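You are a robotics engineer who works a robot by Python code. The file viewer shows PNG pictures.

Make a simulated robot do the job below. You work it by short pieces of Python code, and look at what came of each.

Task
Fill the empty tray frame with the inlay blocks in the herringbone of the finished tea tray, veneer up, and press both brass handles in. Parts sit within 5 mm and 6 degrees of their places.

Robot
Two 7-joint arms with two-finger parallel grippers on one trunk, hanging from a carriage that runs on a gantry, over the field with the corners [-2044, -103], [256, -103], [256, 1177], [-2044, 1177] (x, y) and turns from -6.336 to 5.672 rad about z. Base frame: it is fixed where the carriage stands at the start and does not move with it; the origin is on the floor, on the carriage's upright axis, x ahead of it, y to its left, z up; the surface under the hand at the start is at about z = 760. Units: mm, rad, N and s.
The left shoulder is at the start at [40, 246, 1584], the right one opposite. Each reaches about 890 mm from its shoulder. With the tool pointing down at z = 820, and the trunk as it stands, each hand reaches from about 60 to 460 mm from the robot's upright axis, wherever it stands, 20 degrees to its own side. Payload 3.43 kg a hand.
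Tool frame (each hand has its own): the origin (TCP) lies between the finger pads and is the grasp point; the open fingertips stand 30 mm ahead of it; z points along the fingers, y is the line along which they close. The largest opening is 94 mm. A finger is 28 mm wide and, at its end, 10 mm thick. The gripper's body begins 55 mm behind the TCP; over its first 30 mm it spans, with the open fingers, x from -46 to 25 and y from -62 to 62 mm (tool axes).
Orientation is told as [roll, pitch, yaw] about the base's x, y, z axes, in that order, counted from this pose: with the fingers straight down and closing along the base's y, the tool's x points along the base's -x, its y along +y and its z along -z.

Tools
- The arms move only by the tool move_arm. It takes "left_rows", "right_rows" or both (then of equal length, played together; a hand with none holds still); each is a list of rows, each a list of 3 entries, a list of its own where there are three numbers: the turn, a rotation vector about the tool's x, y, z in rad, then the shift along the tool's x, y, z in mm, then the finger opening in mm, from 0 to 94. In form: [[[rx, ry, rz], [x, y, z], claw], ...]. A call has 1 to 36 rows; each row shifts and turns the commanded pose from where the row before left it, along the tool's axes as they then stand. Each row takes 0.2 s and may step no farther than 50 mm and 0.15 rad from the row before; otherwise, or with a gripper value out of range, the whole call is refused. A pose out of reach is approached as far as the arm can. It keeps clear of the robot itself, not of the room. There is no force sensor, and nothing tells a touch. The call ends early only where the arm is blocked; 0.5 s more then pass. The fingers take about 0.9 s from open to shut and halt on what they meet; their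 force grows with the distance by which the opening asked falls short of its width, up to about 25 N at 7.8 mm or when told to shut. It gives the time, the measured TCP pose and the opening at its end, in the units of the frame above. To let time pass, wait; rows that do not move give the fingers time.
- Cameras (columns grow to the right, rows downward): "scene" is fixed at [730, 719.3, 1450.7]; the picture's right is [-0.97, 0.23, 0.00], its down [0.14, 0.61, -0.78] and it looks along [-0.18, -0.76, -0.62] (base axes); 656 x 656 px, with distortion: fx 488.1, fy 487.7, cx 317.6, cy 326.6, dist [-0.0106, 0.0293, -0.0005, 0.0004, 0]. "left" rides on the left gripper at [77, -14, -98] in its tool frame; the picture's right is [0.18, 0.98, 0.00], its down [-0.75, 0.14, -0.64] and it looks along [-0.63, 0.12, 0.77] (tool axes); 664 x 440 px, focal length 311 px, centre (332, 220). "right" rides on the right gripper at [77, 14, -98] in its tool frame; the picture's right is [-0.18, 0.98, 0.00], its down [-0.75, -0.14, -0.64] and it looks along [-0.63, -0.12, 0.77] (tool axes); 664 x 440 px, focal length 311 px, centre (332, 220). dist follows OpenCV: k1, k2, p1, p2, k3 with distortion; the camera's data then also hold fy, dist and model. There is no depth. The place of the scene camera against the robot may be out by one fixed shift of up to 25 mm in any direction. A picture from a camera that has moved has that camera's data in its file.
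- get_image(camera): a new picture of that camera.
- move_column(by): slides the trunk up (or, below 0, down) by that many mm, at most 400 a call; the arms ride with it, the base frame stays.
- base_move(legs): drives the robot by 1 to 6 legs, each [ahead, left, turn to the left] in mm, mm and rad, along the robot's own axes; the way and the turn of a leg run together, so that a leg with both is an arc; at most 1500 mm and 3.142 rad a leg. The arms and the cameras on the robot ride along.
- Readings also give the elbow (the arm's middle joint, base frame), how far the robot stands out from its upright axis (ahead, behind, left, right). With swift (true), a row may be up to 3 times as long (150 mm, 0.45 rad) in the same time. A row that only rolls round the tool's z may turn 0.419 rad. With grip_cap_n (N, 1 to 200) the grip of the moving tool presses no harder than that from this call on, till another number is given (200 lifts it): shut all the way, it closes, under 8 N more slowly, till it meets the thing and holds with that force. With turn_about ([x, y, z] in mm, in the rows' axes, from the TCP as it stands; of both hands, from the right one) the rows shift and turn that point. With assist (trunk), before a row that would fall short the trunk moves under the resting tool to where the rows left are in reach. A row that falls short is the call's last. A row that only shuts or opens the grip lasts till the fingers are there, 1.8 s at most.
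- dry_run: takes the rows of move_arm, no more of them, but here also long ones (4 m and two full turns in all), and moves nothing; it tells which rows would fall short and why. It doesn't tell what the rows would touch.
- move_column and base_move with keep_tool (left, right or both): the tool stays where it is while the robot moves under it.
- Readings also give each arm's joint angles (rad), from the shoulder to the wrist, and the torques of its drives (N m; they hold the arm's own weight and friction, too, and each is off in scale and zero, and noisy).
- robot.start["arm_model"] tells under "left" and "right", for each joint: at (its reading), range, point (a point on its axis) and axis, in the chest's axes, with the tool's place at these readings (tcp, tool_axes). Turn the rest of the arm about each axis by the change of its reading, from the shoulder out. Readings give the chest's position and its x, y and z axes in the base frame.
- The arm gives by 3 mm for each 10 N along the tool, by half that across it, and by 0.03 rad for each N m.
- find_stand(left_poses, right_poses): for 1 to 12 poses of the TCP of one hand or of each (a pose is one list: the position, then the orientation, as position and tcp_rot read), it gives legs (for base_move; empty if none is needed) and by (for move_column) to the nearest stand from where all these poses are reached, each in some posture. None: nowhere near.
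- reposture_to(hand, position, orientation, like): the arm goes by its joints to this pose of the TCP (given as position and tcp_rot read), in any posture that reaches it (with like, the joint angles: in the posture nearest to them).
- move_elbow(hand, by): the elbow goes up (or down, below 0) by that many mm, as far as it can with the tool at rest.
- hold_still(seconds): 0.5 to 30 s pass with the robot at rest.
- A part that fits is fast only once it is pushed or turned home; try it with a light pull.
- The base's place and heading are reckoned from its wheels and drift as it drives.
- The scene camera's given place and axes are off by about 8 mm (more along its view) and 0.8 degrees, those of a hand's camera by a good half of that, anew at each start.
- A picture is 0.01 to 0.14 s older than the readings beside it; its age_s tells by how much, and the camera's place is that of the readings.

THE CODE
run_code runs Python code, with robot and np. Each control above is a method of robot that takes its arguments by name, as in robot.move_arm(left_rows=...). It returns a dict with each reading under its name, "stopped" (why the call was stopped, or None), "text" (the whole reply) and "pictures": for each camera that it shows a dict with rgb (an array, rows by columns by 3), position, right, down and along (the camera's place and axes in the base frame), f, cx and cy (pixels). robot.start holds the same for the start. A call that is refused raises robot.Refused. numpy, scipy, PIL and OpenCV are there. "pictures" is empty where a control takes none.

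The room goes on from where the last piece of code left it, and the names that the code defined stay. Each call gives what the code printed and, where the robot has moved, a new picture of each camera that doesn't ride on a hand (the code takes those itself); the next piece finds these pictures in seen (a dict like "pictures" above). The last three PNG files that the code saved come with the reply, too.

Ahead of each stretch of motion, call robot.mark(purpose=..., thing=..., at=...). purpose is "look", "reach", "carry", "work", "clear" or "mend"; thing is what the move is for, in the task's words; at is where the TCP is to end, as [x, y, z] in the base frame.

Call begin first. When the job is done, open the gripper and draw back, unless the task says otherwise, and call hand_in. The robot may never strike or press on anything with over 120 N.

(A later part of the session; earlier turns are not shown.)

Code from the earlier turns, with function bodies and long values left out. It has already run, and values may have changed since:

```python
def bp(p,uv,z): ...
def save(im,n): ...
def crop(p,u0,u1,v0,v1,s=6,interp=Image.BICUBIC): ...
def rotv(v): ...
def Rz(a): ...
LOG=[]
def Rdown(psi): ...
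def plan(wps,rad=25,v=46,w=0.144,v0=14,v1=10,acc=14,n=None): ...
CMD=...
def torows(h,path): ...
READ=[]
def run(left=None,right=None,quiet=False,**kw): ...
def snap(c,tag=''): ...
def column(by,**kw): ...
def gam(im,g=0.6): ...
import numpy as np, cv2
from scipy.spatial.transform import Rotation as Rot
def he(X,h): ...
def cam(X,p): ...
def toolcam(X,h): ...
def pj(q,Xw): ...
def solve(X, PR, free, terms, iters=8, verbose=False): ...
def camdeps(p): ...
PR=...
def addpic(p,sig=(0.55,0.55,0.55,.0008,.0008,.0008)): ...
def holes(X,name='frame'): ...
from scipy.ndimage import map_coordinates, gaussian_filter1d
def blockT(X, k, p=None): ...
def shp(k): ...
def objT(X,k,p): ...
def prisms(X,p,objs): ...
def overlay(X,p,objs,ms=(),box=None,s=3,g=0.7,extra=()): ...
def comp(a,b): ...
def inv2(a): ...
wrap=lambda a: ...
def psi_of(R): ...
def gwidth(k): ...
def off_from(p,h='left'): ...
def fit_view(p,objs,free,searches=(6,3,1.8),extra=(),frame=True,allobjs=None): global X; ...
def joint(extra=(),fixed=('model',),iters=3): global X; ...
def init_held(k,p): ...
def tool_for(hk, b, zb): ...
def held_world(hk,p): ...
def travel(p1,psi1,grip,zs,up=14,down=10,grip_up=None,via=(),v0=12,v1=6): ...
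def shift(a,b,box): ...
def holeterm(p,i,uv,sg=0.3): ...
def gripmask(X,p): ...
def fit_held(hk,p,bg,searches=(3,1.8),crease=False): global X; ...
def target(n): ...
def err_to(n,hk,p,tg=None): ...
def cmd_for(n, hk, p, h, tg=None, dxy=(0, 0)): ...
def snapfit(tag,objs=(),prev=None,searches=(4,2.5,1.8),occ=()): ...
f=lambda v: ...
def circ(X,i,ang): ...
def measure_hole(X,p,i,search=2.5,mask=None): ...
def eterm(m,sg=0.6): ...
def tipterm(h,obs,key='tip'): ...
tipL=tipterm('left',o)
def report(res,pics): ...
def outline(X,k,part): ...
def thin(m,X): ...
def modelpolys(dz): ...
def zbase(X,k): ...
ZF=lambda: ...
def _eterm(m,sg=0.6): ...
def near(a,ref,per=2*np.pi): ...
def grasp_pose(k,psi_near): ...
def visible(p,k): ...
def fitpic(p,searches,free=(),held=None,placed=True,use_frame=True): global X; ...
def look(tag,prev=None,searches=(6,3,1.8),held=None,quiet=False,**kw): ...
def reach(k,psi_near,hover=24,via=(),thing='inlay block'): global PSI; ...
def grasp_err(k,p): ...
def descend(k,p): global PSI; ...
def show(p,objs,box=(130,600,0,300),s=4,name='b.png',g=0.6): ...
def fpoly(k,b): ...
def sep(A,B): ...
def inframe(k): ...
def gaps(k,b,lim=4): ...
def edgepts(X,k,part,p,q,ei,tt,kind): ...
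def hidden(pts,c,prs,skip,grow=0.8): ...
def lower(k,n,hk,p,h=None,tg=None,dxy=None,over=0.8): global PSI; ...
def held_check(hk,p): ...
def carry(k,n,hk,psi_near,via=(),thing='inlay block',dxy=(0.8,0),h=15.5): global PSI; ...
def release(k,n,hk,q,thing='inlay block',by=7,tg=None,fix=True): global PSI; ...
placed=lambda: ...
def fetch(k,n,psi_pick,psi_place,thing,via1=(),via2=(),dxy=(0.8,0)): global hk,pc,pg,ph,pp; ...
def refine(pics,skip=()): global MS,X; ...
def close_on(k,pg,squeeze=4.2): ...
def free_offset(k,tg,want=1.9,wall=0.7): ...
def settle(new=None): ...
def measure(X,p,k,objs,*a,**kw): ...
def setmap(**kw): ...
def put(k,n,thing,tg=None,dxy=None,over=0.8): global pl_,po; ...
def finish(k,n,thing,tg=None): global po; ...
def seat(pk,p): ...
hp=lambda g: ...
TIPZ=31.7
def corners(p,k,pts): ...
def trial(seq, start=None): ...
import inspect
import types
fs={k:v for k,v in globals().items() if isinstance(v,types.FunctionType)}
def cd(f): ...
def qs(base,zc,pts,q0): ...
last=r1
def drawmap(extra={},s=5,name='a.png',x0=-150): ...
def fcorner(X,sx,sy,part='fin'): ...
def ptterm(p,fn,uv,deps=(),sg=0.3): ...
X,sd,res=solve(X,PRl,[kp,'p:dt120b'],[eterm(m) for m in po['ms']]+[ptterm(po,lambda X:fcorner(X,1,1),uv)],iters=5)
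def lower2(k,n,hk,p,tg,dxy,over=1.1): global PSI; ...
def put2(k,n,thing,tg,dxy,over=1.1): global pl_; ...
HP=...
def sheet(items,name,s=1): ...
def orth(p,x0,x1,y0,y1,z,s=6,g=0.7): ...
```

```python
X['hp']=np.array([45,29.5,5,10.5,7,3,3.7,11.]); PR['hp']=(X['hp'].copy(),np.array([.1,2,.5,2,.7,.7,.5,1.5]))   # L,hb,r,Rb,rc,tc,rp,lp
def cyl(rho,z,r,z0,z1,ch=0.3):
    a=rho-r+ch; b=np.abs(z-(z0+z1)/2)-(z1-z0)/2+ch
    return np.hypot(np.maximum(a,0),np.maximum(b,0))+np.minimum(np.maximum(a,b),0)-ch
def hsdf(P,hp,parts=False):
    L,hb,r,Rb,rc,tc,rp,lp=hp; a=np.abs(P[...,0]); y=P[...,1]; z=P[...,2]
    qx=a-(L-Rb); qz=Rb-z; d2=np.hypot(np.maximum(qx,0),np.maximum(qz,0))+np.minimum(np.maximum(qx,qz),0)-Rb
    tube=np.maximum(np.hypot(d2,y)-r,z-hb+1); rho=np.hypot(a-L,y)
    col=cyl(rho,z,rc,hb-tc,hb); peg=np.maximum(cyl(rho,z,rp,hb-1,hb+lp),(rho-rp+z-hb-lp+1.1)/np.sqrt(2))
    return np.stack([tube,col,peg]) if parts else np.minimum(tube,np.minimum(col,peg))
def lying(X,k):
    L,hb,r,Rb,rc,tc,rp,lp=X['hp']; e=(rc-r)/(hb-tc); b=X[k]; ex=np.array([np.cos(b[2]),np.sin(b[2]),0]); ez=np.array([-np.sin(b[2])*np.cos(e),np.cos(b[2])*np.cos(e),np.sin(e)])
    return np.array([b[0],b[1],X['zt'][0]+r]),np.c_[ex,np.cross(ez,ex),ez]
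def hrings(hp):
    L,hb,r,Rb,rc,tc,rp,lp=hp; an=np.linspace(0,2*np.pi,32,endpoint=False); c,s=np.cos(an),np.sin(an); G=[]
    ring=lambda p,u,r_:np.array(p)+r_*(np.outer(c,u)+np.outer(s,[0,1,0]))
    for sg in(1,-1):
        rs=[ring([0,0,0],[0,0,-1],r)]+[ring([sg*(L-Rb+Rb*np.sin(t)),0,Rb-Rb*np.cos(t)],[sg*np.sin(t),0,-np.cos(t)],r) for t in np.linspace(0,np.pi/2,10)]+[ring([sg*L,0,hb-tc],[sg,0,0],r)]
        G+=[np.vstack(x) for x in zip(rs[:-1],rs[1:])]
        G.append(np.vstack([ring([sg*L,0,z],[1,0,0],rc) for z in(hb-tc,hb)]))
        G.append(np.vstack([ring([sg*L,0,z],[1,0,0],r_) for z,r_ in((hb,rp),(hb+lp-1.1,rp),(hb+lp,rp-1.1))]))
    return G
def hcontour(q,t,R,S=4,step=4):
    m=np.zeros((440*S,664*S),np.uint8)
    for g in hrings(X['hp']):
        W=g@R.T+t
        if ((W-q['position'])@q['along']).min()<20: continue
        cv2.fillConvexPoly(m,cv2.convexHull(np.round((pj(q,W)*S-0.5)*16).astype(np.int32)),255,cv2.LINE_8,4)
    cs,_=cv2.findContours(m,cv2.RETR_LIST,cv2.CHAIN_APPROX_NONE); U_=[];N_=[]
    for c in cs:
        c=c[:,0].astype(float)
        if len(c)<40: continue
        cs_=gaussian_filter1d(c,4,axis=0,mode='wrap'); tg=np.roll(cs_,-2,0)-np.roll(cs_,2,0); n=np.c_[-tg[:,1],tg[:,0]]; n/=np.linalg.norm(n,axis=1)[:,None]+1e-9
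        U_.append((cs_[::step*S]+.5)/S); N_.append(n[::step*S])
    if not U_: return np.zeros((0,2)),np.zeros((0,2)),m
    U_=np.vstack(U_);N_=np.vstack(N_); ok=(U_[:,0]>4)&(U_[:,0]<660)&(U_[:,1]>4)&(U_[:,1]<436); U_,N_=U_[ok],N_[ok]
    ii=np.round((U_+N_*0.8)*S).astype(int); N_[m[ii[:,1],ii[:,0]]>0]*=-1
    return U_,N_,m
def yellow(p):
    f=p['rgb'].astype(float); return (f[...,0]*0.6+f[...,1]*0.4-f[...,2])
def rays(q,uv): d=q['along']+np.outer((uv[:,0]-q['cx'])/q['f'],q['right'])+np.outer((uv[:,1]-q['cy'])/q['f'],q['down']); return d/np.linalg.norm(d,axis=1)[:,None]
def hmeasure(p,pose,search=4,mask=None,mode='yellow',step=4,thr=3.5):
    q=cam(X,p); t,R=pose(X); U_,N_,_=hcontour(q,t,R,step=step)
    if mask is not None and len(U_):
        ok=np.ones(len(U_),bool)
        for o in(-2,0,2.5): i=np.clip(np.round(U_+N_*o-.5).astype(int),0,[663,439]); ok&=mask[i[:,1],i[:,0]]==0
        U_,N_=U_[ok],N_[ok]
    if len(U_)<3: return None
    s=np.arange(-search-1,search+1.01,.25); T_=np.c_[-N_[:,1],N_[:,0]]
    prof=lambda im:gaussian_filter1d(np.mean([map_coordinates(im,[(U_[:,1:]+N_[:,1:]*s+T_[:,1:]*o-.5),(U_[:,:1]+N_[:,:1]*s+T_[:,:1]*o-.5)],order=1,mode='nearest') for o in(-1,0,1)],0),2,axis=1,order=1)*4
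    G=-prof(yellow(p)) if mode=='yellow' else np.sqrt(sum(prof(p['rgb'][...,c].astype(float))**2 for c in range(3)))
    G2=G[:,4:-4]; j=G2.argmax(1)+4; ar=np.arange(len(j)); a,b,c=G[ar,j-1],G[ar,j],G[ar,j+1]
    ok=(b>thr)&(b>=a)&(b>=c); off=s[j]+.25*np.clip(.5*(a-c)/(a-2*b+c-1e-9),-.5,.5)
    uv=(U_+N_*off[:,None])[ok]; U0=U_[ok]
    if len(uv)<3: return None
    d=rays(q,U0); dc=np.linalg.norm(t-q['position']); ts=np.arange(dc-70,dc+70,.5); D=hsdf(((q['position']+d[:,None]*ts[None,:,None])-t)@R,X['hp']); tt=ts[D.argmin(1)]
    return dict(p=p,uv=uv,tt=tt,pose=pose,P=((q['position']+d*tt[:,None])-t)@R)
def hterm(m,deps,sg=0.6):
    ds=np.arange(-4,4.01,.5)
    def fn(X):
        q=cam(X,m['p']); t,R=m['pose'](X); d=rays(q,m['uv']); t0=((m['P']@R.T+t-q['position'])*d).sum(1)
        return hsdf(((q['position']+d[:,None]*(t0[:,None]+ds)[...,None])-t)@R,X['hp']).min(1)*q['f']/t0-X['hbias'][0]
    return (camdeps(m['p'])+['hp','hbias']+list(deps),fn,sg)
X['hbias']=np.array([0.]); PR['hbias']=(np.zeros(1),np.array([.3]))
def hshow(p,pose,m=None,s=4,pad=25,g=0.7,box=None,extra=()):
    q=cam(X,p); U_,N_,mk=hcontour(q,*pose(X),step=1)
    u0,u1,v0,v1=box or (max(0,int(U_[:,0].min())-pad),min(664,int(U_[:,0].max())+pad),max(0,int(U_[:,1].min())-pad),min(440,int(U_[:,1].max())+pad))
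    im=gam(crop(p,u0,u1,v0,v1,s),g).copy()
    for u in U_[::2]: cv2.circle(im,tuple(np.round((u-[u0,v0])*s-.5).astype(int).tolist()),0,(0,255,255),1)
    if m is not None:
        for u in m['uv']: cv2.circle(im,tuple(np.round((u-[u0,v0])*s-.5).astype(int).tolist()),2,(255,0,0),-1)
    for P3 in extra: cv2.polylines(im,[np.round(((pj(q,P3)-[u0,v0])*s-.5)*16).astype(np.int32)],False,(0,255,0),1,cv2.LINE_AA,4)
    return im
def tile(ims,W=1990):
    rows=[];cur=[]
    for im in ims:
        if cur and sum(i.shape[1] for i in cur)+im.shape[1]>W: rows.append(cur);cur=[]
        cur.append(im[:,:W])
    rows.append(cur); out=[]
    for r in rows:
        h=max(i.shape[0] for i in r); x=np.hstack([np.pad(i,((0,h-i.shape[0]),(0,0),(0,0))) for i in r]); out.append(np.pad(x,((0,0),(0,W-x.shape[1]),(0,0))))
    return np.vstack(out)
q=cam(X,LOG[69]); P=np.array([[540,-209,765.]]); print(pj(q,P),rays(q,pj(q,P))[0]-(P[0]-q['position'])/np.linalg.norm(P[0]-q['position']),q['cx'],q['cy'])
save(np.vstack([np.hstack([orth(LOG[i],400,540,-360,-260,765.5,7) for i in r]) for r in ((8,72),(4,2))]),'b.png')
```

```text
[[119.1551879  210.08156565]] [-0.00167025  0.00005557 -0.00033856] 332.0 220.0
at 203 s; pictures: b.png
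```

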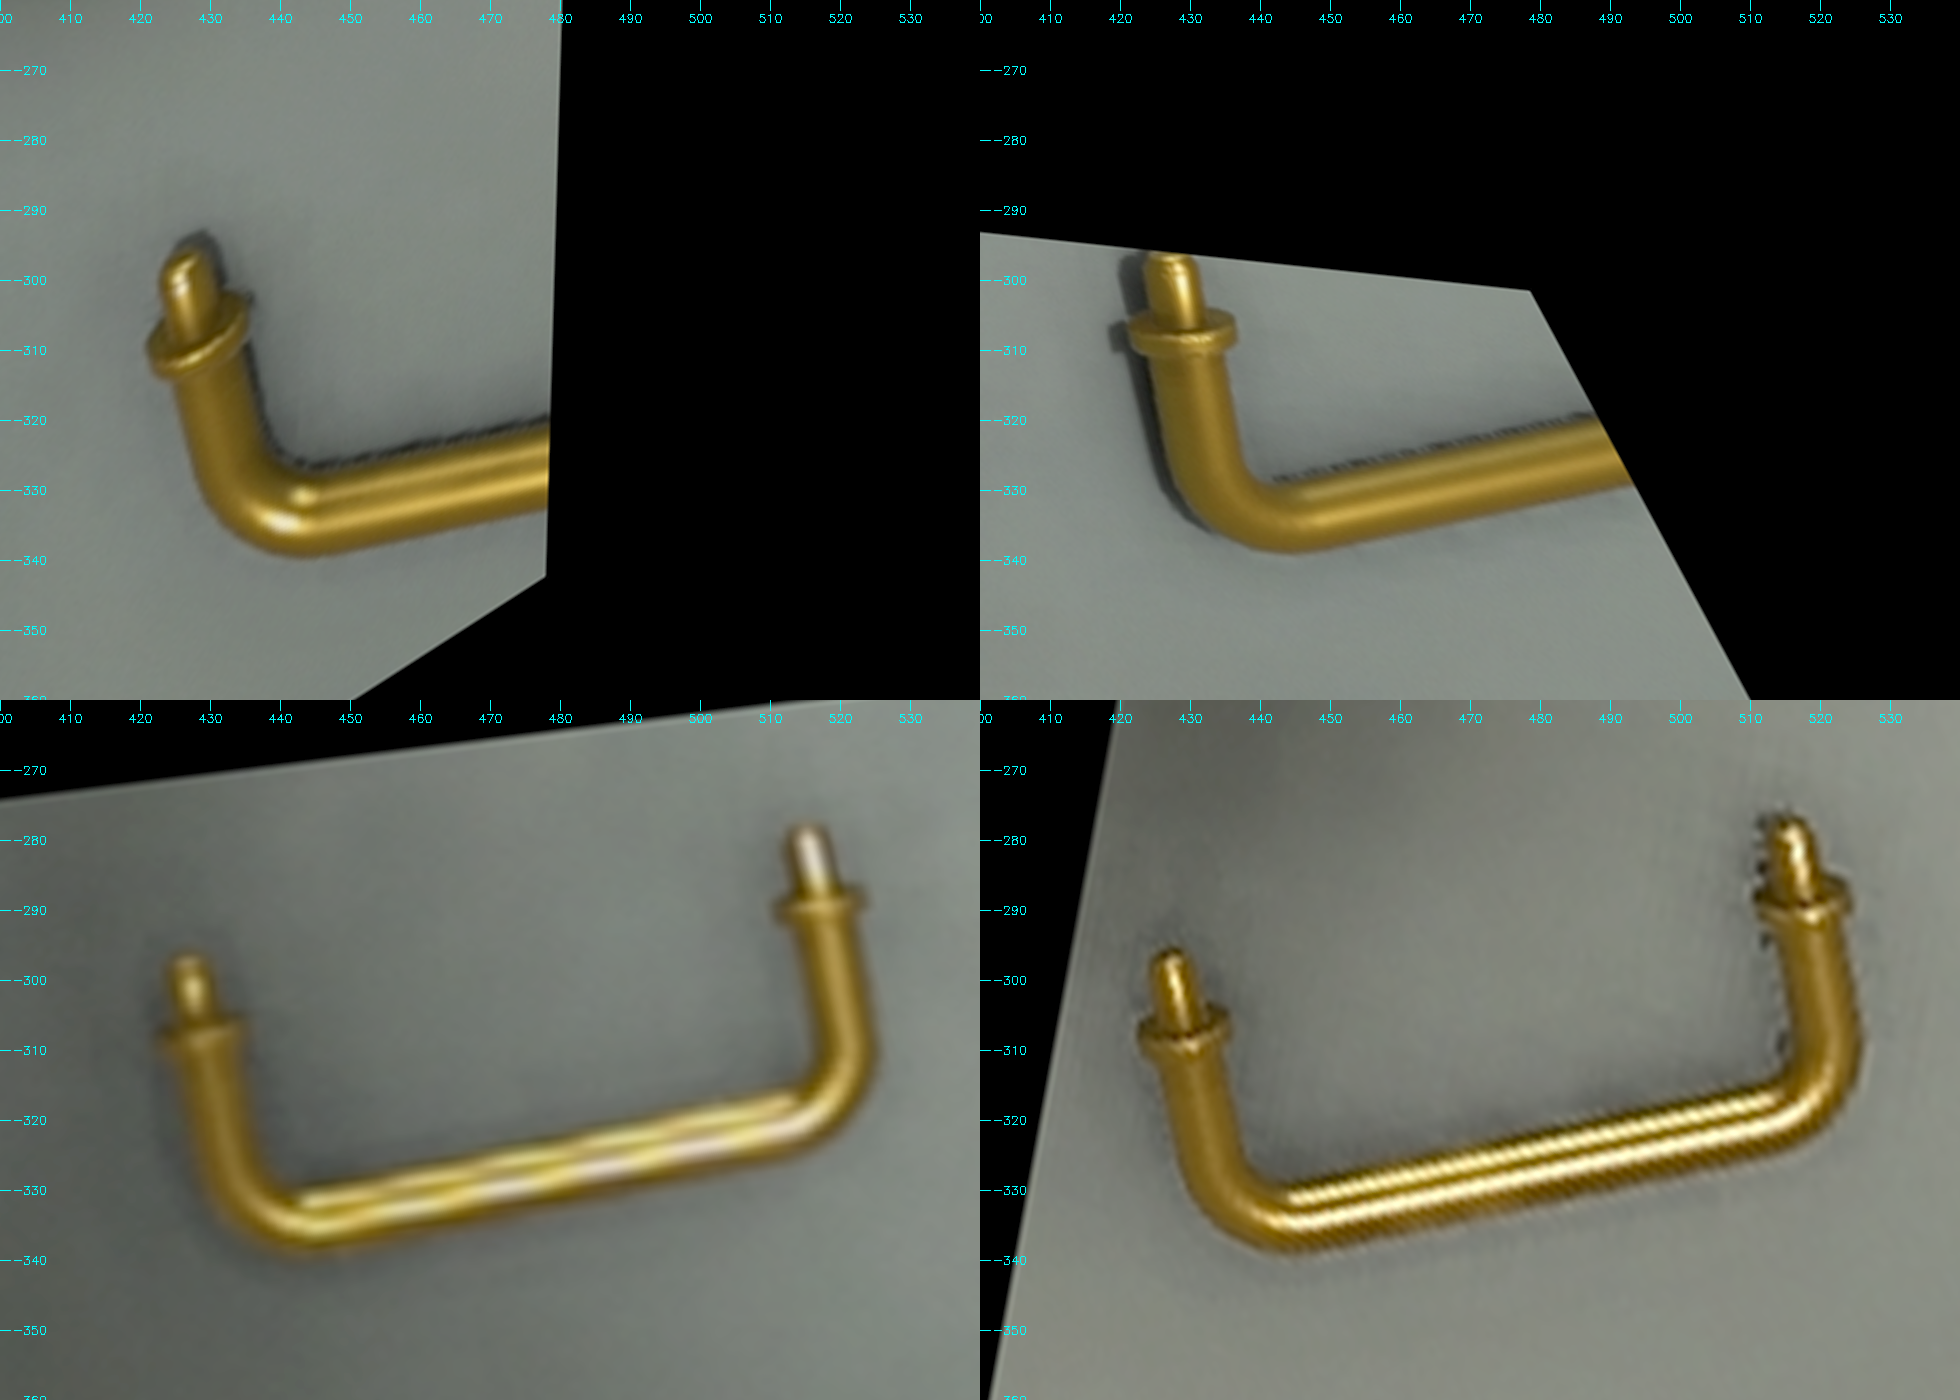

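```python
def pje(q,W): return pj(q,W)+0.5
for n in ('hcontour','hshow'):
    exec(inspect.getsource(globals()[n]).replace('pj(q','pje(q'))
print(rays(q,pje(q,P))[0]-(P[0]-q['position'])/np.linalg.norm(P[0]-q['position']))
X['H1']=np.array([540.5,-209.2,0.022]); X['H2']=np.array([478.,-327.,0.205])
L1=lambda X:lying(X,'H1'); L2=lambda X:lying(X,'H2')
views=[(69,'H1'),(70,'H1'),(62,'H1'),(63,'H1'),(56,'H1'),(57,'H1'),(75,'H1'),(9,'H1'),(2,'H1'),(8,'H2'),(9,'H2'),(72,'H2'),(73,'H2'),(4,'H2'),(2,'H2'),(69,'H2')]
GM={i:gripmask(X,LOG[i]) for i,_ in views}; print(GM[69].dtype,GM[69].shape,GM[69].mean())
for it,se in enumerate((4,2.5,2)):
    HM=[(k_,hmeasure(LOG[i],L1 if k_=='H1' else L2,se,GM[i])) for i,k_ in views]; HM=[(k_,m) for k_,m in HM if m]
    pics=sorted(set('pic%d'%m['p']['idx'] for _,m in HM)); PRl=dict(PR)
    if it==0: PIC0={k_:X[k_].copy() for k_ in pics}
    for k_ in pics: PRl[k_]=(PIC0[k_],np.array([.3,.3,.3,.0005,.0005,.0005]))
    X,sd,res=solve(X,PRl,['hp','hbias','H1','H2']+pics,[hterm(m,[k_,'zt']) for k_,m in HM],iters=4)
    print(X['hp'].round(2),sd['hp'].round(2),X['hbias'],X['H1'].round(3),X['H2'].round(3))
print([(m['p']['idx'],k_,len(r_),np.median(np.abs(r_)).round(2)) for (k_,m),r_ in zip(HM,res)])
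save(tile([hshow(m['p'],m['pose'],m,s=4,pad=10) for k_,m in HM if m['p']['idx'] in(69,63,57,72,8,2)]),'a.png')
```

```text
[ 0.  0. -0.]
uint8 (440, 664) 0.35721522453450166
[44.79 31.95  4.88 12.42  6.83  3.79  3.59  9.43] [0.05 0.1  0.05 0.16 0.06 0.15 0.06 0.11] [-0.69201912] [ 540.291 -210.669    0.021] [ 478.601 -327.065    0.207]
[44.78 32.21  4.86 12.39  6.83  3.8   3.6   9.19] [0.05 0.1  0.05 0.16 0.05 0.13 0.06 0.1 ] [-0.66012964] [ 540.296 -210.736    0.02 ] [ 478.598 -327.008    0.207]
[44.8  32.21  4.86 12.37  6.81  3.84  3.57  9.19] [0.05 0.09 0.05 0.16 0.05 0.14 0.06 0.11] [-0.63236048] [ 540.293 -210.708    0.02 ] [ 478.589 -326.976    0.207]
[(69, 'H1', 100, np.float64(0.3)), (70, 'H1', 90, np.float64(0.23)), (62, 'H1', 109, np.float64(0.12)), (63, 'H1', 114, np.float64(0.13)), (56, 'H1', 31, np.float64(0.16)), (57, 'H1', 36, np.float64(0.12)), (75, 'H1', 87, np.float64(0.28)), (9, 'H1', 33, np.float64(0.18)), (2, 'H1', 69, np.float64(0.29)), (8, 'H2', 82, np.float64(0.17)), (9, 'H2', 53, np.float64(0.1)), (72, 'H2', 108, np.float64(0.09)), (73, 'H2', 106, np.float64(0.12)), (4, 'H2', 72, np.float64(0.29)), (2, 'H2', 71, np.float64(0.16)), (69, 'H2', 22, np.float64(0.16))]
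at 203 s; pictures: a.png
```

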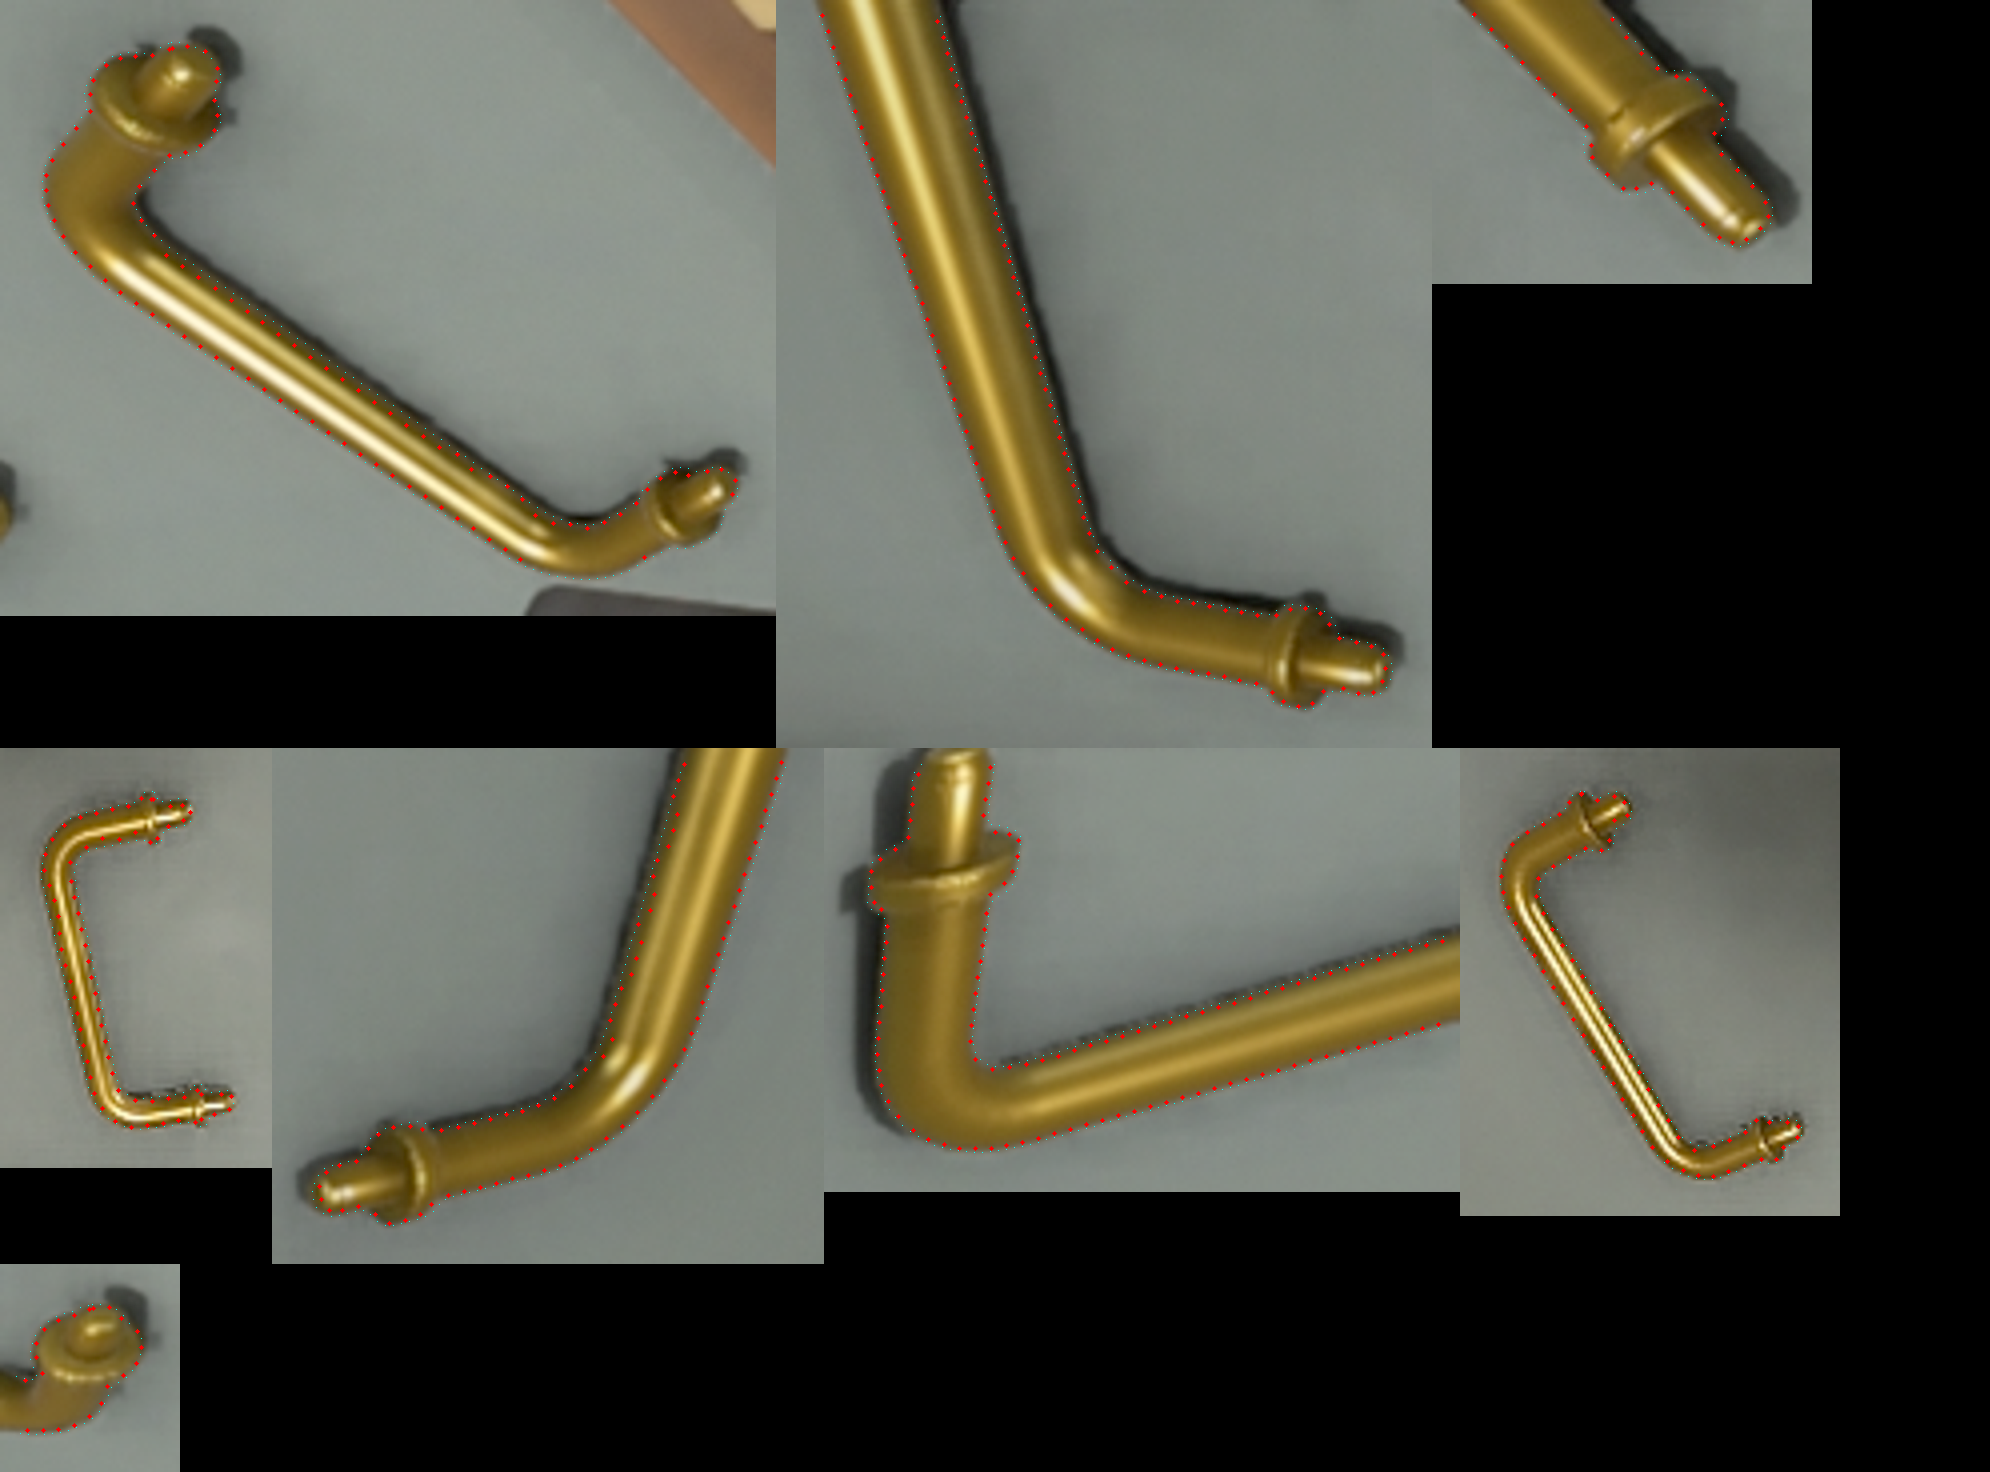

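```python
X['hp']=np.array([45,31.8,4.9,12.3,6.85,3.4,3.6,9.6])
cd(fs['tipterm']); 
for c in fs['tipterm'].__code__.co_consts:
    if hasattr(c,'co_code'): cd(types.FunctionType(c,globals(),closure=tuple(types.CellType() for _ in c.co_freevars)))
print([(n,c.cell_contents) for n,c in zip(tipL[1].__code__.co_freevars,tipL[1].__closure__)]); cd(fs['toolcam']); cd(fs['he']); print(toolcam(X,'left'),toolcam(X,'right')); cd(fs['gripmask'])
```

```text
tipterm (h, obs, key='tip') make_cell make_cell make_cell 
 np .array obs float (2) store_deref 
 'he_' h + key 'gap' L3 h key o T3 <fn> make_function set_function_attribute 0.4 T3 return_value
<lambda> (X) copy_free_vars pj toolcam X h (2) np .c_ np .where o None None S2 2 T2 [] 0 > X key [] 0 [] X key [] 1 [] (3) o None None S2 1 T2 [] o None None S2 0 T2 [] X 'gap' [] 0 [] + * 2 / np .full len o (1) 30.0 (2) T3 [] (2) o None None S2 3 None S2 T2 [] - .ravel (0) return_value
[('h', 'left'), ('key', 'tip'), ('o', array([[ 94. ,  -1. ,   1. , 248.2, 128.8],
       [ 94. ,   1. ,   1. , 451.7, 164.5],
       [ 94. ,   1. ,   0. , 429.8, 209.2],
       [ 58.8,  -1. ,   1. , 287.3, 136.2],
       [ 58.8,   1. ,   1. , 415.8, 158.2],
       [ 58.8,   1. ,   0. , 397.8, 203.5],
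       [ 44.5,  -1. ,   1. , 304.3, 138.6],
       [ 44.5,   1. ,   1. , 402. , 155. ],
       [ 44.5,   1. ,   0. , 385. , 202. ]]))]
toolcam (X, h) 
 he X, h (2) unpack_sequence =>ct, cR dict ct, cR None None S2 0 T2 [] cR None None S2 1 T2 [] cR None None S2 2 T2 [] 311.1 332.0 220.0 ('position', 'right', 'down', 'along', 'f', 'cx', 'cy') (7) return_value
he (X, h) 
 X 'he_' h + [] =>d HE0 h [] 0 [] d None 3 binary_slice + rv d 3 None binary_slice (1) HE0 h [] 1 [] @ T2 return_value
{'position': array([  77.3525906 ,  -21.30453208, -100.27616075]), 'right': array([0.17992686, 0.98367216, 0.00392466]), 'down': array([-0.75457449,  0.1405792 , -0.64097958]), 'along': array([-0.6310655,  0.112368 ,  0.7675479]), 'f': 311.1, 'cx': 332.0, 'cy': 220.0} {'position': array([ 73.39339124,  14.78297965, -91.5032432 ]), 'right': array([-0.18089963,  0.98349665,  0.0031087 ]), 'down': array([-0.74900759, -0.13571899, -0.64851213]), 'along': array([-0.63738759, -0.11964405,  0.76119797]), 'f': 311.1, 'cx': 332.0, 'cy': 220.0}
gripmask (X, p) 
 p 'cam' [] =>h np .zeros p 'rgb' [] .shape None 2 binary_slice np .uint8 (2) =>m 
 h 'scene' bool(==) IF_FALSE m return_value 
 toolcam X, h (2) =>q, p 'read' [] h '_gripper_width' + [] 2 / =>wd, h 'left' bool(==) IF_FALSE X 'tip' [] .mean (0) jump_forward 0 =>xc 
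 (-1, 1) get_iter for_iter =>sg 
 ((14.0, -0.3, 10.5, -45, 30.3), (15.5, -2.8, 18, -60, 12)) get_iter for_iter unpack_sequence =>x, y0 =>y1, z0 =>z1 
 np .array x unary_negative x T2 get_iter a y z swap L0 swap get_iter for_iter =>a, y0 y1 T2 get_iter get_iter for_iter =>y, z0 z1 T2 get_iter get_iter for_iter =>z, a xc + sg, wd y + * z T3 list_append jump_backward end_for jump_backward end_for jump_backward end_for swap =>z =>y =>a (1) =>b 
 cv2 .fillConvexPoly m cv2 .convexHull pj q b (2) .round (0) .astype np .int32 (1) (1) 1 (3) jump_backward 
 end_for jump_backward 
 end_for 
 h 'left' bool(==) IF_FALSE np .array L0 ((165, 251), (570, 300), (628, 388), (664, 440), (60, 440), (120, 335)) list_extend (1) jump_forward np .array L0 ((85, 312), (563, 262), (640, 370), (664, 440), (0, 440), (20, 412)) list_extend (1) =>body 
 cv2 .fillPoly m body .astype np .int32 (1) L1 1 (3) 
 (-1, 1) get_iter for_iter =>sg 
 np .array (-16, 19) get_iter a y z swap L0 swap get_iter for_iter =>a (2, 24) get_iter get_iter for_iter =>y (-70, -42) get_iter get_iter for_iter =>z, a sg, wd y + * z T3 list_append jump_backward end_for jump_backward end_for jump_backward end_for swap =>z =>y =>a (1) =>b 
 cv2 .fillConvexPoly m cv2 .convexHull pj q b (2) .round (0) .astype np .int32 (1) (1) 1 (3) jump_backward 
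 end_for 
 cv2 .dilate m np .ones (3, 3) np .uint8 (2) (2) return_value 
 swap 
 swap =>z =>y =>a reraise 
 swap 
 swap =>z =>y =>a reraise
at 203 s; pictures: none, as the robot has not moved
```

```python
BCUR=np.array([254.1,284.7,-1.6300]); ZC=1346.1
def Rup(beta): ex=np.array([np.cos(beta),np.sin(beta),0]); ez=np.array([0,0,-1.]); return np.c_[ex,np.cross(ez,ex),ez]
SR,SL=-19.3,11.6; TIPR=31.7; XR=0.0; DL=9.5
def pickpose(k):
    t,R=lying(X,k); Rt=Rdown(X[k][2]); p=t+R[:,0]*SR-Rt[:,0]*XR; p[2]=X['zt'][0]+1.0+TIPR
    return p,Rt,(Rt.T@(t-p),Rt.T@R)
def toolfor(G,t,R): Rt=R@G[1].T; return t-Rt@G[0],Rt
def leftpose(t,beta):
    Rt=Rdown(beta-np.pi); return t+Rup(beta)[:,0]*SL-Rt[:,0]*X['tip'].mean()+[0,0,TIPZ-DL],Rt
BETA=np.pi/2+X['frame'][2]
def seatpos(e): H_=holes(X); return (H_[2*e]+H_[2*e+1])/2*[1,1,0]+[0,0,X['zt'][0]+X['fz'][0]+X['hp'][1]]
print(holes(X).round(2),seatpos(0),seatpos(1))
def virt(w,B,zc):
    Rr=Rz(BCUR[2]-B[2]); return (Rr@(np.asarray(w[0],float)-[B[0],B[1],zc])+[BCUR[0],BCUR[1],ZC],Rr@w[1],w[2])
def unvirt(w,B,zc):
    Rr=Rz(B[2]-BCUR[2]); return (Rr@(np.asarray(w[0],float)-[BCUR[0],BCUR[1],ZC])+[B[0],B[1],zc],Rr@w[1],w[2])
def both(Lp,Rp):
    try: return robot.dry_run(left_rows=torows('left',Lp),right_rows=torows('right',Rp))['text']
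    except robot.Refused as e: return 'REFUSED '+str(e)
up=lambda w,dz,g=None:(w[0]+[0,0,dz],w[1],w[2] if g is None else g)
def script(k,e,ho,wait):
    p,Rt,G=pickpose(k); a=(p,Rt,10); hr=toolfor(G,ho,Rup(BETA))+(10,); hl=leftpose(ho,BETA)+(26,); ins=leftpose(seatpos(e),BETA)+(10,)
    back=(hr[0]-hr[1][:,2]*60,hr[1],26); W=(np.array(wait,float),hl[1],26)
    Rp=[up(a,60,26),a,up(a,50),hr,hr,hr,back,back,back]; Lp=[W,W,W,W,up(hl,30),hl,up(hl,0,10),up(ins,25),ins]
    return Lp,Rp
def test(B,zc,k,e,ho,wait):
    Lp,Rp=script(k,e,np.array(ho,float),wait); v=lambda P:[virt(w,B,zc) for w in P]
    return both([up(CMD['left'],40)]+v(Lp),[CMD['right']]+v(Rp))
for B,zc in [((254,120,-0.9),1400),((210,120,-0.9),1400),((254,120,-0.9),1346),((254,150,-1.1),1400),((210,80,-0.7),1400)]:
    print(B,zc); print('  ',test(B,zc,'H1',1,(520,-70,875),(600,20,930))); print('  ',test(B,zc,'H2',0,(520,-70,875),(600,20,930)))
```

```text
[[398.04  29.08 775.46]
 [398.81 -60.92 775.46]
 [722.08  31.87 775.46]
 [722.86 -58.13 775.46]] [398.4255946  -15.91881389 807.25613568] [722.47167827 -13.12940568 807.25613568]
(254, 120, -0.9) 1400
   left hand would fall short: row 6, 7, 8 (row 6: the arm would meet the robot's body; short by 85.0 mm and 0.0 rad; another posture of the arm reaches the last pose; with assist the robot looks for a place from which the rows are in reach)
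   left hand would fall short: row 6, 7, 8 (row 6: the arm would meet the robot's body; short by 85.0 mm and 0.0 rad; another posture of the arm reaches the last pose; with assist the robot looks for a place from which the rows are in reach)
(210, 120, -0.9) 1400
   left hand would fall short: row 6 (row 6: the arm would meet the robot's body; short by 47.0 mm and 0.0 rad; another posture of the arm reaches the last pose; with assist the robot looks for a place from which the rows are in reach)
right hand would fall short: row 2 (row 2: the arm would meet the robot's body; short by 34.0 mm and 0.07 rad; another posture of the arm reaches the last pose; with assist the robot looks for a place from which the rows are in reach)
   left hand would fall short: row 6 (row 6: the arm would meet the robot's body; short by 47.0 mm and 0.0 rad; another posture of the arm reaches the last pose; with assist the robot looks for a place from which the rows are in reach)
(254, 120, -0.9) 1346
   left hand would fall short: row 2, 3, 4, 5, 6, 7, 8, 9 (row 2: the arm would meet the robot's body; short by 38.0 mm and 0.0 rad; another posture of the arm reaches the last pose; with assist the robot looks for a place from which the rows are in reach)
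   left hand would fall short: row 2, 3, 4, 5, 6, 7, 8, 9, 10 (row 2: the arm would meet the robot's body; short by 38.0 mm and 0.0 rad; another posture of the arm reaches the last pose; with assist the robot looks for a place from which the rows are in reach)
(254, 150, -1.1) 1400
   left hand would fall short: row 6 (row 6: the arm would meet the robot's body; short by 94.0 mm and 0.0 rad; another posture of the arm reaches the last pose; with assist the robot looks for a place from which the rows are in reach)
right hand would fall short: row 2 (row 2: the arm would meet the robot's body; short by 55.0 mm and 0.14 rad; another posture of the arm reaches the last pose; with assist the robot looks for a place from which the rows are in reach)
   left hand would fall short: row 6, 7 (row 6: the arm would meet the robot's body; short by 93.0 mm and 0.0 rad; another posture of the arm reaches the last pose; with assist the robot looks for a place from which the rows are in reach)
(210, 80, -0.7) 1400
   left hand would fall short: row 6 (row 6: the arm would meet the robot's body; short by 18.0 mm and 0.0 rad; another posture of the arm reaches the last pose; with assist the robot looks for a place from which the rows are in reach)
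   left hand would fall short: row 6 (row 6: the arm would meet the robot's body; short by 17.0 mm and 0.0 rad; another posture of the arm reaches the last pose; with assist the robot looks for a place from which the rows are in reach)
at 203 s; pictures: scene
```

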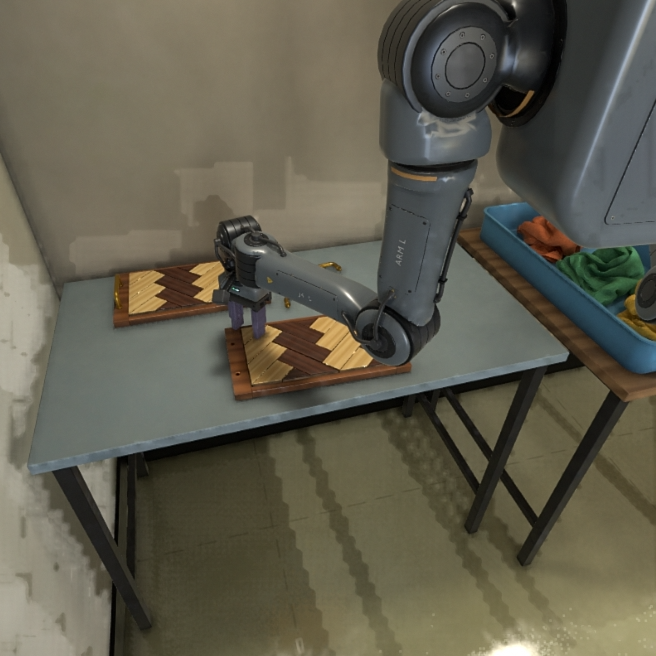

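```python
import re,time
def short(t): return 'ok' if 'every row' in t else ' '.join(l[0]+':'+re.search(r'short: row ([\d, ]+)',l).group(1).replace(' ','')+'('+('body' if 'body' in l else re.search(r'\(row \d+: ([^;]+)',l).group(1)[:30])+','+re.search(r'short by ([\d.]+)',l).group(1)+')' for l in t.split('\n') if 'short:' in l) or t
t0=time.time()
for B in [(254,120,-0.9),(230,100,-0.8),(210,80,-0.7),(254,80,-0.7)]:
  for zc in (1400,1440):
    for ho in [(520,-70,872),(580,-40,872),(560,-130,872)]:
        w=(ho[0]+50,ho[1]+70,915)
        print(B,zc,ho,short(test(B,zc,'H1',1,ho,w)),'|',short(test(B,zc,'H2',0,ho,w)))
    if time.time()-t0>100: break
print(time.time()-t0)
```

```text
(254, 120, -0.9) 1400 (520, -70, 872) l:6(body,59.0) | l:6(body,59.0)
(254, 120, -0.9) 1400 (580, -40, 872) l:6(body,8.0) | l:6(body,10.0)
(254, 120, -0.9) 1400 (560, -130, 872) l:6(body,46.0) | l:6(body,46.0)
(254, 120, -0.9) 1440 (520, -70, 872) r:2(body,19.0) | ok
(254, 120, -0.9) 1440 (580, -40, 872) r:2(body,19.0) | ok
(254, 120, -0.9) 1440 (560, -130, 872) r:2(body,19.0) | ok
(230, 100, -0.8) 1400 (520, -70, 872) l:6(body,37.0) | l:6(body,40.0)
(230, 100, -0.8) 1400 (580, -40, 872) ok | ok
(230, 100, -0.8) 1400 (560, -130, 872) ok | ok
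(230, 100, -0.8) 1440 (520, -70, 872) ok | ok
(230, 100, -0.8) 1440 (580, -40, 872) ok | ok
(230, 100, -0.8) 1440 (560, -130, 872) ok | ok
(210, 80, -0.7) 1400 (520, -70, 872) l:6(body,10.0) | l:6(body,10.0)
(210, 80, -0.7) 1400 (580, -40, 872) ok | ok
(210, 80, -0.7) 1400 (560, -130, 872) ok | ok
(210, 80, -0.7) 1440 (520, -70, 872) ok | ok
(210, 80, -0.7) 1440 (580, -40, 872) ok | ok
(210, 80, -0.7) 1440 (560, -130, 872) ok | ok
(254, 80, -0.7) 1400 (520, -70, 872) l:6(body,39.0) | l:6(body,38.0)
(254, 80, -0.7) 1400 (580, -40, 872) ok | ok
(254, 80, -0.7) 1400 (560, -130, 872) l:6(body,8.0) | l:6(body,10.0)
(254, 80, -0.7) 1440 (520, -70, 872) ok | ok
(254, 80, -0.7) 1440 (580, -40, 872) ok | ok
(254, 80, -0.7) 1440 (560, -130, 872) ok | ok
39.044586181640625
at 203 s; pictures: scene
```

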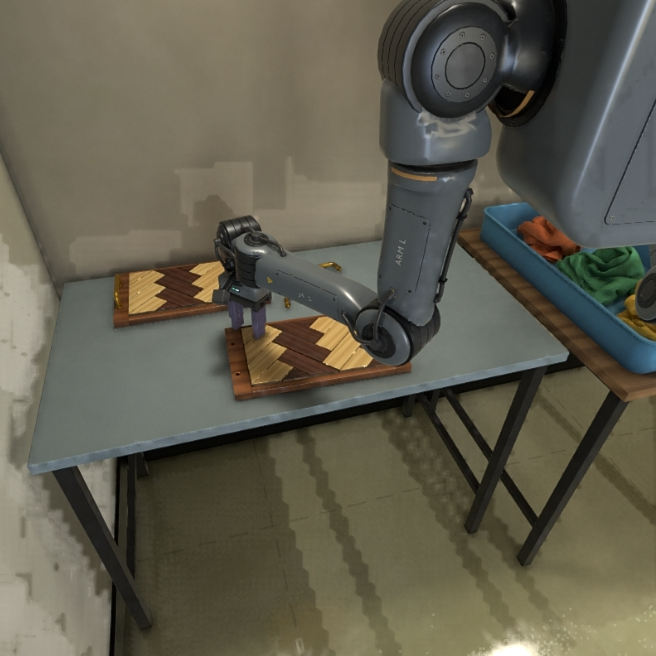

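```python
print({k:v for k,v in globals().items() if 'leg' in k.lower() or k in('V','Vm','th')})
BN=np.array([228,85,-0.72]); ZN=1431.1; HO=np.array([555,-155,868.]); WAIT=np.array([650,0,905.])
def test2(B,zc,ho):
    v=lambda P:[virt(w,B,zc) for w in P]; out=[]
    L1_,R1_=script('H1',1,ho,WAIT); L2_,R2_=script('H2',0,ho,WAIT)
    R1_[0]=up(R1_[1],45,26); hl=L1_[5]
    L1_[3]=up(hl,30)
    out.append(short(both(v(L1_),v(R1_))))
    La=L1_+[up(L1_[-1],40),up(L1_[-1],40),up(L1_[-1],40),up(hl,30)]+L2_[5:]; Ra=R1_+[R2_[0],R2_[1],R2_[2],R2_[3]]+R2_[5:]
    away=(np.array([250,-260,900.]),Rdown(0)@rotv([0,0,0]),26); Ra[-3:]=[R2_[6],away,away]
    out.append(short(both(v(La),v(Ra))))
    return out
print(test2(BN,ZN,HO))
print(test2(BN+[15,0,0],ZN-15,HO),test2(BN+[-15,15,-0.03],ZN,HO))
th=BN[2]-BCUR[2]; Vm=np.array([[np.sin(th),-(1-np.cos(th))],[1-np.cos(th),np.sin(th)]])/th
LEG=np.r_[np.linalg.solve(Vm,Rz(-BCUR[2])[:2,:2]@(BN[:2]-BCUR[:2])),th]; print(LEG)
print(READ[0][1]['text'][:1500])
```

```text
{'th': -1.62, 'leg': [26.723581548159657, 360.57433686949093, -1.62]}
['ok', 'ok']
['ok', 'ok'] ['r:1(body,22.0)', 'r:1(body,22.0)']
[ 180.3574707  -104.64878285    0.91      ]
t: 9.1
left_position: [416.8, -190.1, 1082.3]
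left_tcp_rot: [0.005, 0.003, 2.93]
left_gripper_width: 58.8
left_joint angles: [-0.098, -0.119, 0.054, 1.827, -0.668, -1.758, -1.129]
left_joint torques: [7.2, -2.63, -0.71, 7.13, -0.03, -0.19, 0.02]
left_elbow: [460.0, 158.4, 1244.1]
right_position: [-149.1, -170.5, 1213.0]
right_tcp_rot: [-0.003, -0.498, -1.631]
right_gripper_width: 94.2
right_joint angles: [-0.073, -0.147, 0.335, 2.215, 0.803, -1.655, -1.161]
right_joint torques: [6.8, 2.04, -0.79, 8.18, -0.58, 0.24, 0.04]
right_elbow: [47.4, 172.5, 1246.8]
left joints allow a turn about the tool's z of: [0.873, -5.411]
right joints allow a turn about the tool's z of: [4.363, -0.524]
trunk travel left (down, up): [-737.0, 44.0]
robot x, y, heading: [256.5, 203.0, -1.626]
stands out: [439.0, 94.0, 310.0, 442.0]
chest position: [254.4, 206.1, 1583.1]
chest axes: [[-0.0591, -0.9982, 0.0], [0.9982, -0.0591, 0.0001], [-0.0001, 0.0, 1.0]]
at 203 s; pictures: scene
```

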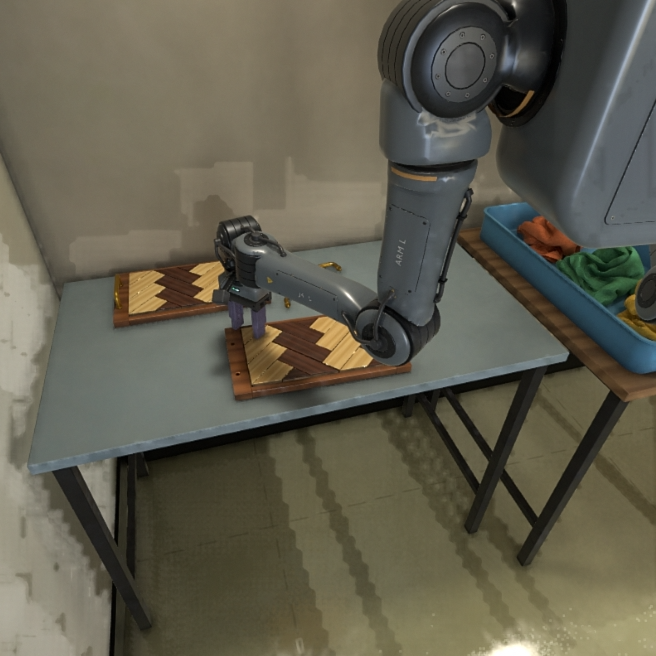

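```python
ps=snap('scene','before handles'); qs_=cam(X,ps)
print('bin rim',bp(qs_,np.array([[485,208.],[560,290],[630,357],[650,362]]),867).round())
BN=np.array([238,76,-0.69])
print(test2(BN,ZN,HO),test2(BN+[-10,10,-0.02],ZN,HO),test2(BN+[10,-10,0.02],ZN,HO))
th=BN[2]-BCUR[2]; Vm=np.array([[np.sin(th),-(1-np.cos(th))],[1-np.cos(th),np.sin(th)]])/th
LEG=np.r_[np.linalg.solve(Vm,Rz(-BCUR[2])[:2,:2]@(BN[:2]-BCUR[:2])),th]; print(LEG)
p,Rt,G=pickpose('H1'); wr=virt((p+[0,0,46],Rt,26),BN,ZN); wl=virt((WAIT,Rdown(BETA-np.pi),26),BN,ZN)
print(wr[0]+[0,0,85],wl[0]+[0,0,85],psi_of(wl[1]),CMD['left'][0],CMD['right'][0])
def lerpw(a,b,t): return (a[0]+(b[0]-a[0])*t,a[1]@rotv(Rot.from_matrix(a[1].T@b[1]).as_rotvec()*t),a[2]+(b[2]-a[2])*t)
def firstmove(wl,wr):
    m=lerpw(CMD['right'],wr,0.75); m=(m[0]+[0,0,55],m[1],m[2])
    Rp=plan([CMD['right'],m,wr],rad=80); Lp=plan([CMD['left'],wl],n=len(Rp)); return Lp,Rp
Lp,Rp=firstmove(wl,wr); print(len(Rp),both(Lp,Rp)); print([(w[0]+[0,0,85]).round().tolist() for w in Rp])
```

```text
bin rim [[  12. -362.  867.]
 [  48.   24.  867.]
 [  53.  232.  867.]
 [  28.  250.  867.]]
['ok', 'ok'] ['ok', 'ok'] ['ok', 'ok']
[ 191.89474427 -101.80980461    0.94      ]
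[ 189.15848436 -113.16504439  838.82145886] [435.71825068 -92.83782727 905.        ] -2.5021884791458118 [686.46317595 -83.99276878 813.46785246] [-147.22485138  -92.41774753  976.        ]
12 every row is in reach
[[-135.0, -93.0, 1056.0], [-111.0, -95.0, 1045.0], [-74.0, -97.0, 1029.0], [-34.0, -99.0, 1011.0], [6.0, -102.0, 993.0], [46.0, -104.0, 975.0], [84.0, -107.0, 953.0], [118.0, -109.0, 926.0], [148.0, -111.0, 893.0], [170.0, -112.0, 865.0], [183.0, -113.0, 846.0], [189.0, -113.0, 839.0]]
at 203 s; pictures: scene
```

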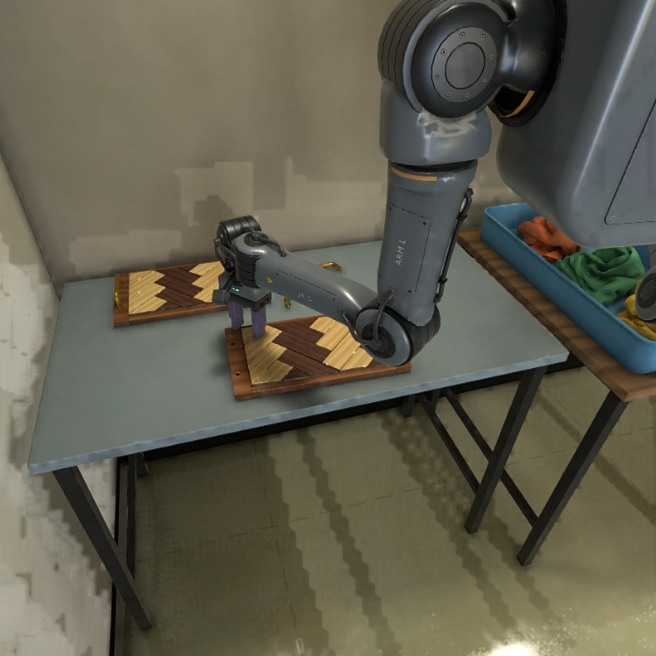

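```python
robot.mark(purpose='clear',thing='large light inlay triangle',at=[float(v) for v in CMD['left'][0]+[0,0,85]])
r=column(85)
wl=(wl[0]+[0,0,85],wl[1],wl[2]); wr=(wr[0]+[0,0,85],wr[1],wr[2])
robot.mark(purpose='reach',thing='first brass handle',at=[float(v) for v in p])
Lp,Rp=firstmove(wl,wr); run(left=Lp,right=Rp)
r0=last; pre_r=snap('right','before base'); pre_l=snap('left','before base')
save(np.hstack([gam(pre_l['rgb'],.7),gam(pre_r['rgb'],.7)]),'a.png')
```

```text
t: 204.6
left_position: [686.5, -83.8, 898.3]
left_tcp_rot: [-0.001, 0.002, -2.356]
left_gripper_width: 46.0
left_joint angles: [-0.042, -0.058, 0.668, 1.716, -0.265, -1.649, -1.131]
left_joint torques: [6.48, 4.15, 0.16, 7.66, -0.17, -0.21, -0.02]
left_elbow: [499.5, 220.3, 1093.1]
right_position: [-149.0, -90.7, 1060.3]
right_tcp_rot: [-0.003, -0.498, -1.632]
right_gripper_width: 94.2
right_joint angles: [-0.07, -0.166, 0.353, 2.213, 0.773, -1.646, -1.155]
right_joint torques: [7.03, 1.78, -0.95, 8.05, -0.56, 0.34, 0.03]
right_elbow: [49.9, 254.0, 1095.0]
trunk travel left (down, up): [-585.0, 196.0]
robot x, y, heading: [255.8, 287.9, -1.634]
stands out: [426.0, 94.0, 515.0, 442.0]
chest position: [254.3, 285.7, 1432.8]
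chest axes: [[-0.0591, -0.9982, -0.0001], [0.9982, -0.0591, -0.0001], [0.0001, -0.0001, 1.0]]
left t 208.4 n 12 cmd [435.7 -92.8 905. ] d [-0.6 -0.1 -1. ] drot [ 0.    -0.007  0.   ] w 26.9 q [-0.182, 0.005, -0.082, 1.84, -0.187, -1.662, -0.606] chest [254.4, 285.6, 1432.8] {"left joints allow a turn about the tool's z of": [2.618, -4.712], "right joints allow a turn about the tool's z of": [0.524, -5.411]}
right t 208.4 n 12 cmd [ 189.2 -113.2  838.8] d [-2.2  1.  -0.6] drot [0.004 0.    0.001] w 26.3 q [0.065, -0.099, -0.536, 1.356, 0.449, -1.452, -0.616] chest [254.4, 285.6, 1432.8] {"left joints allow a turn about the tool's z of": [2.618, -4.712], "right joints allow a turn about the tool's z of": [0.524, -5.411]}
at 208 s; pictures: scene, a.png
```

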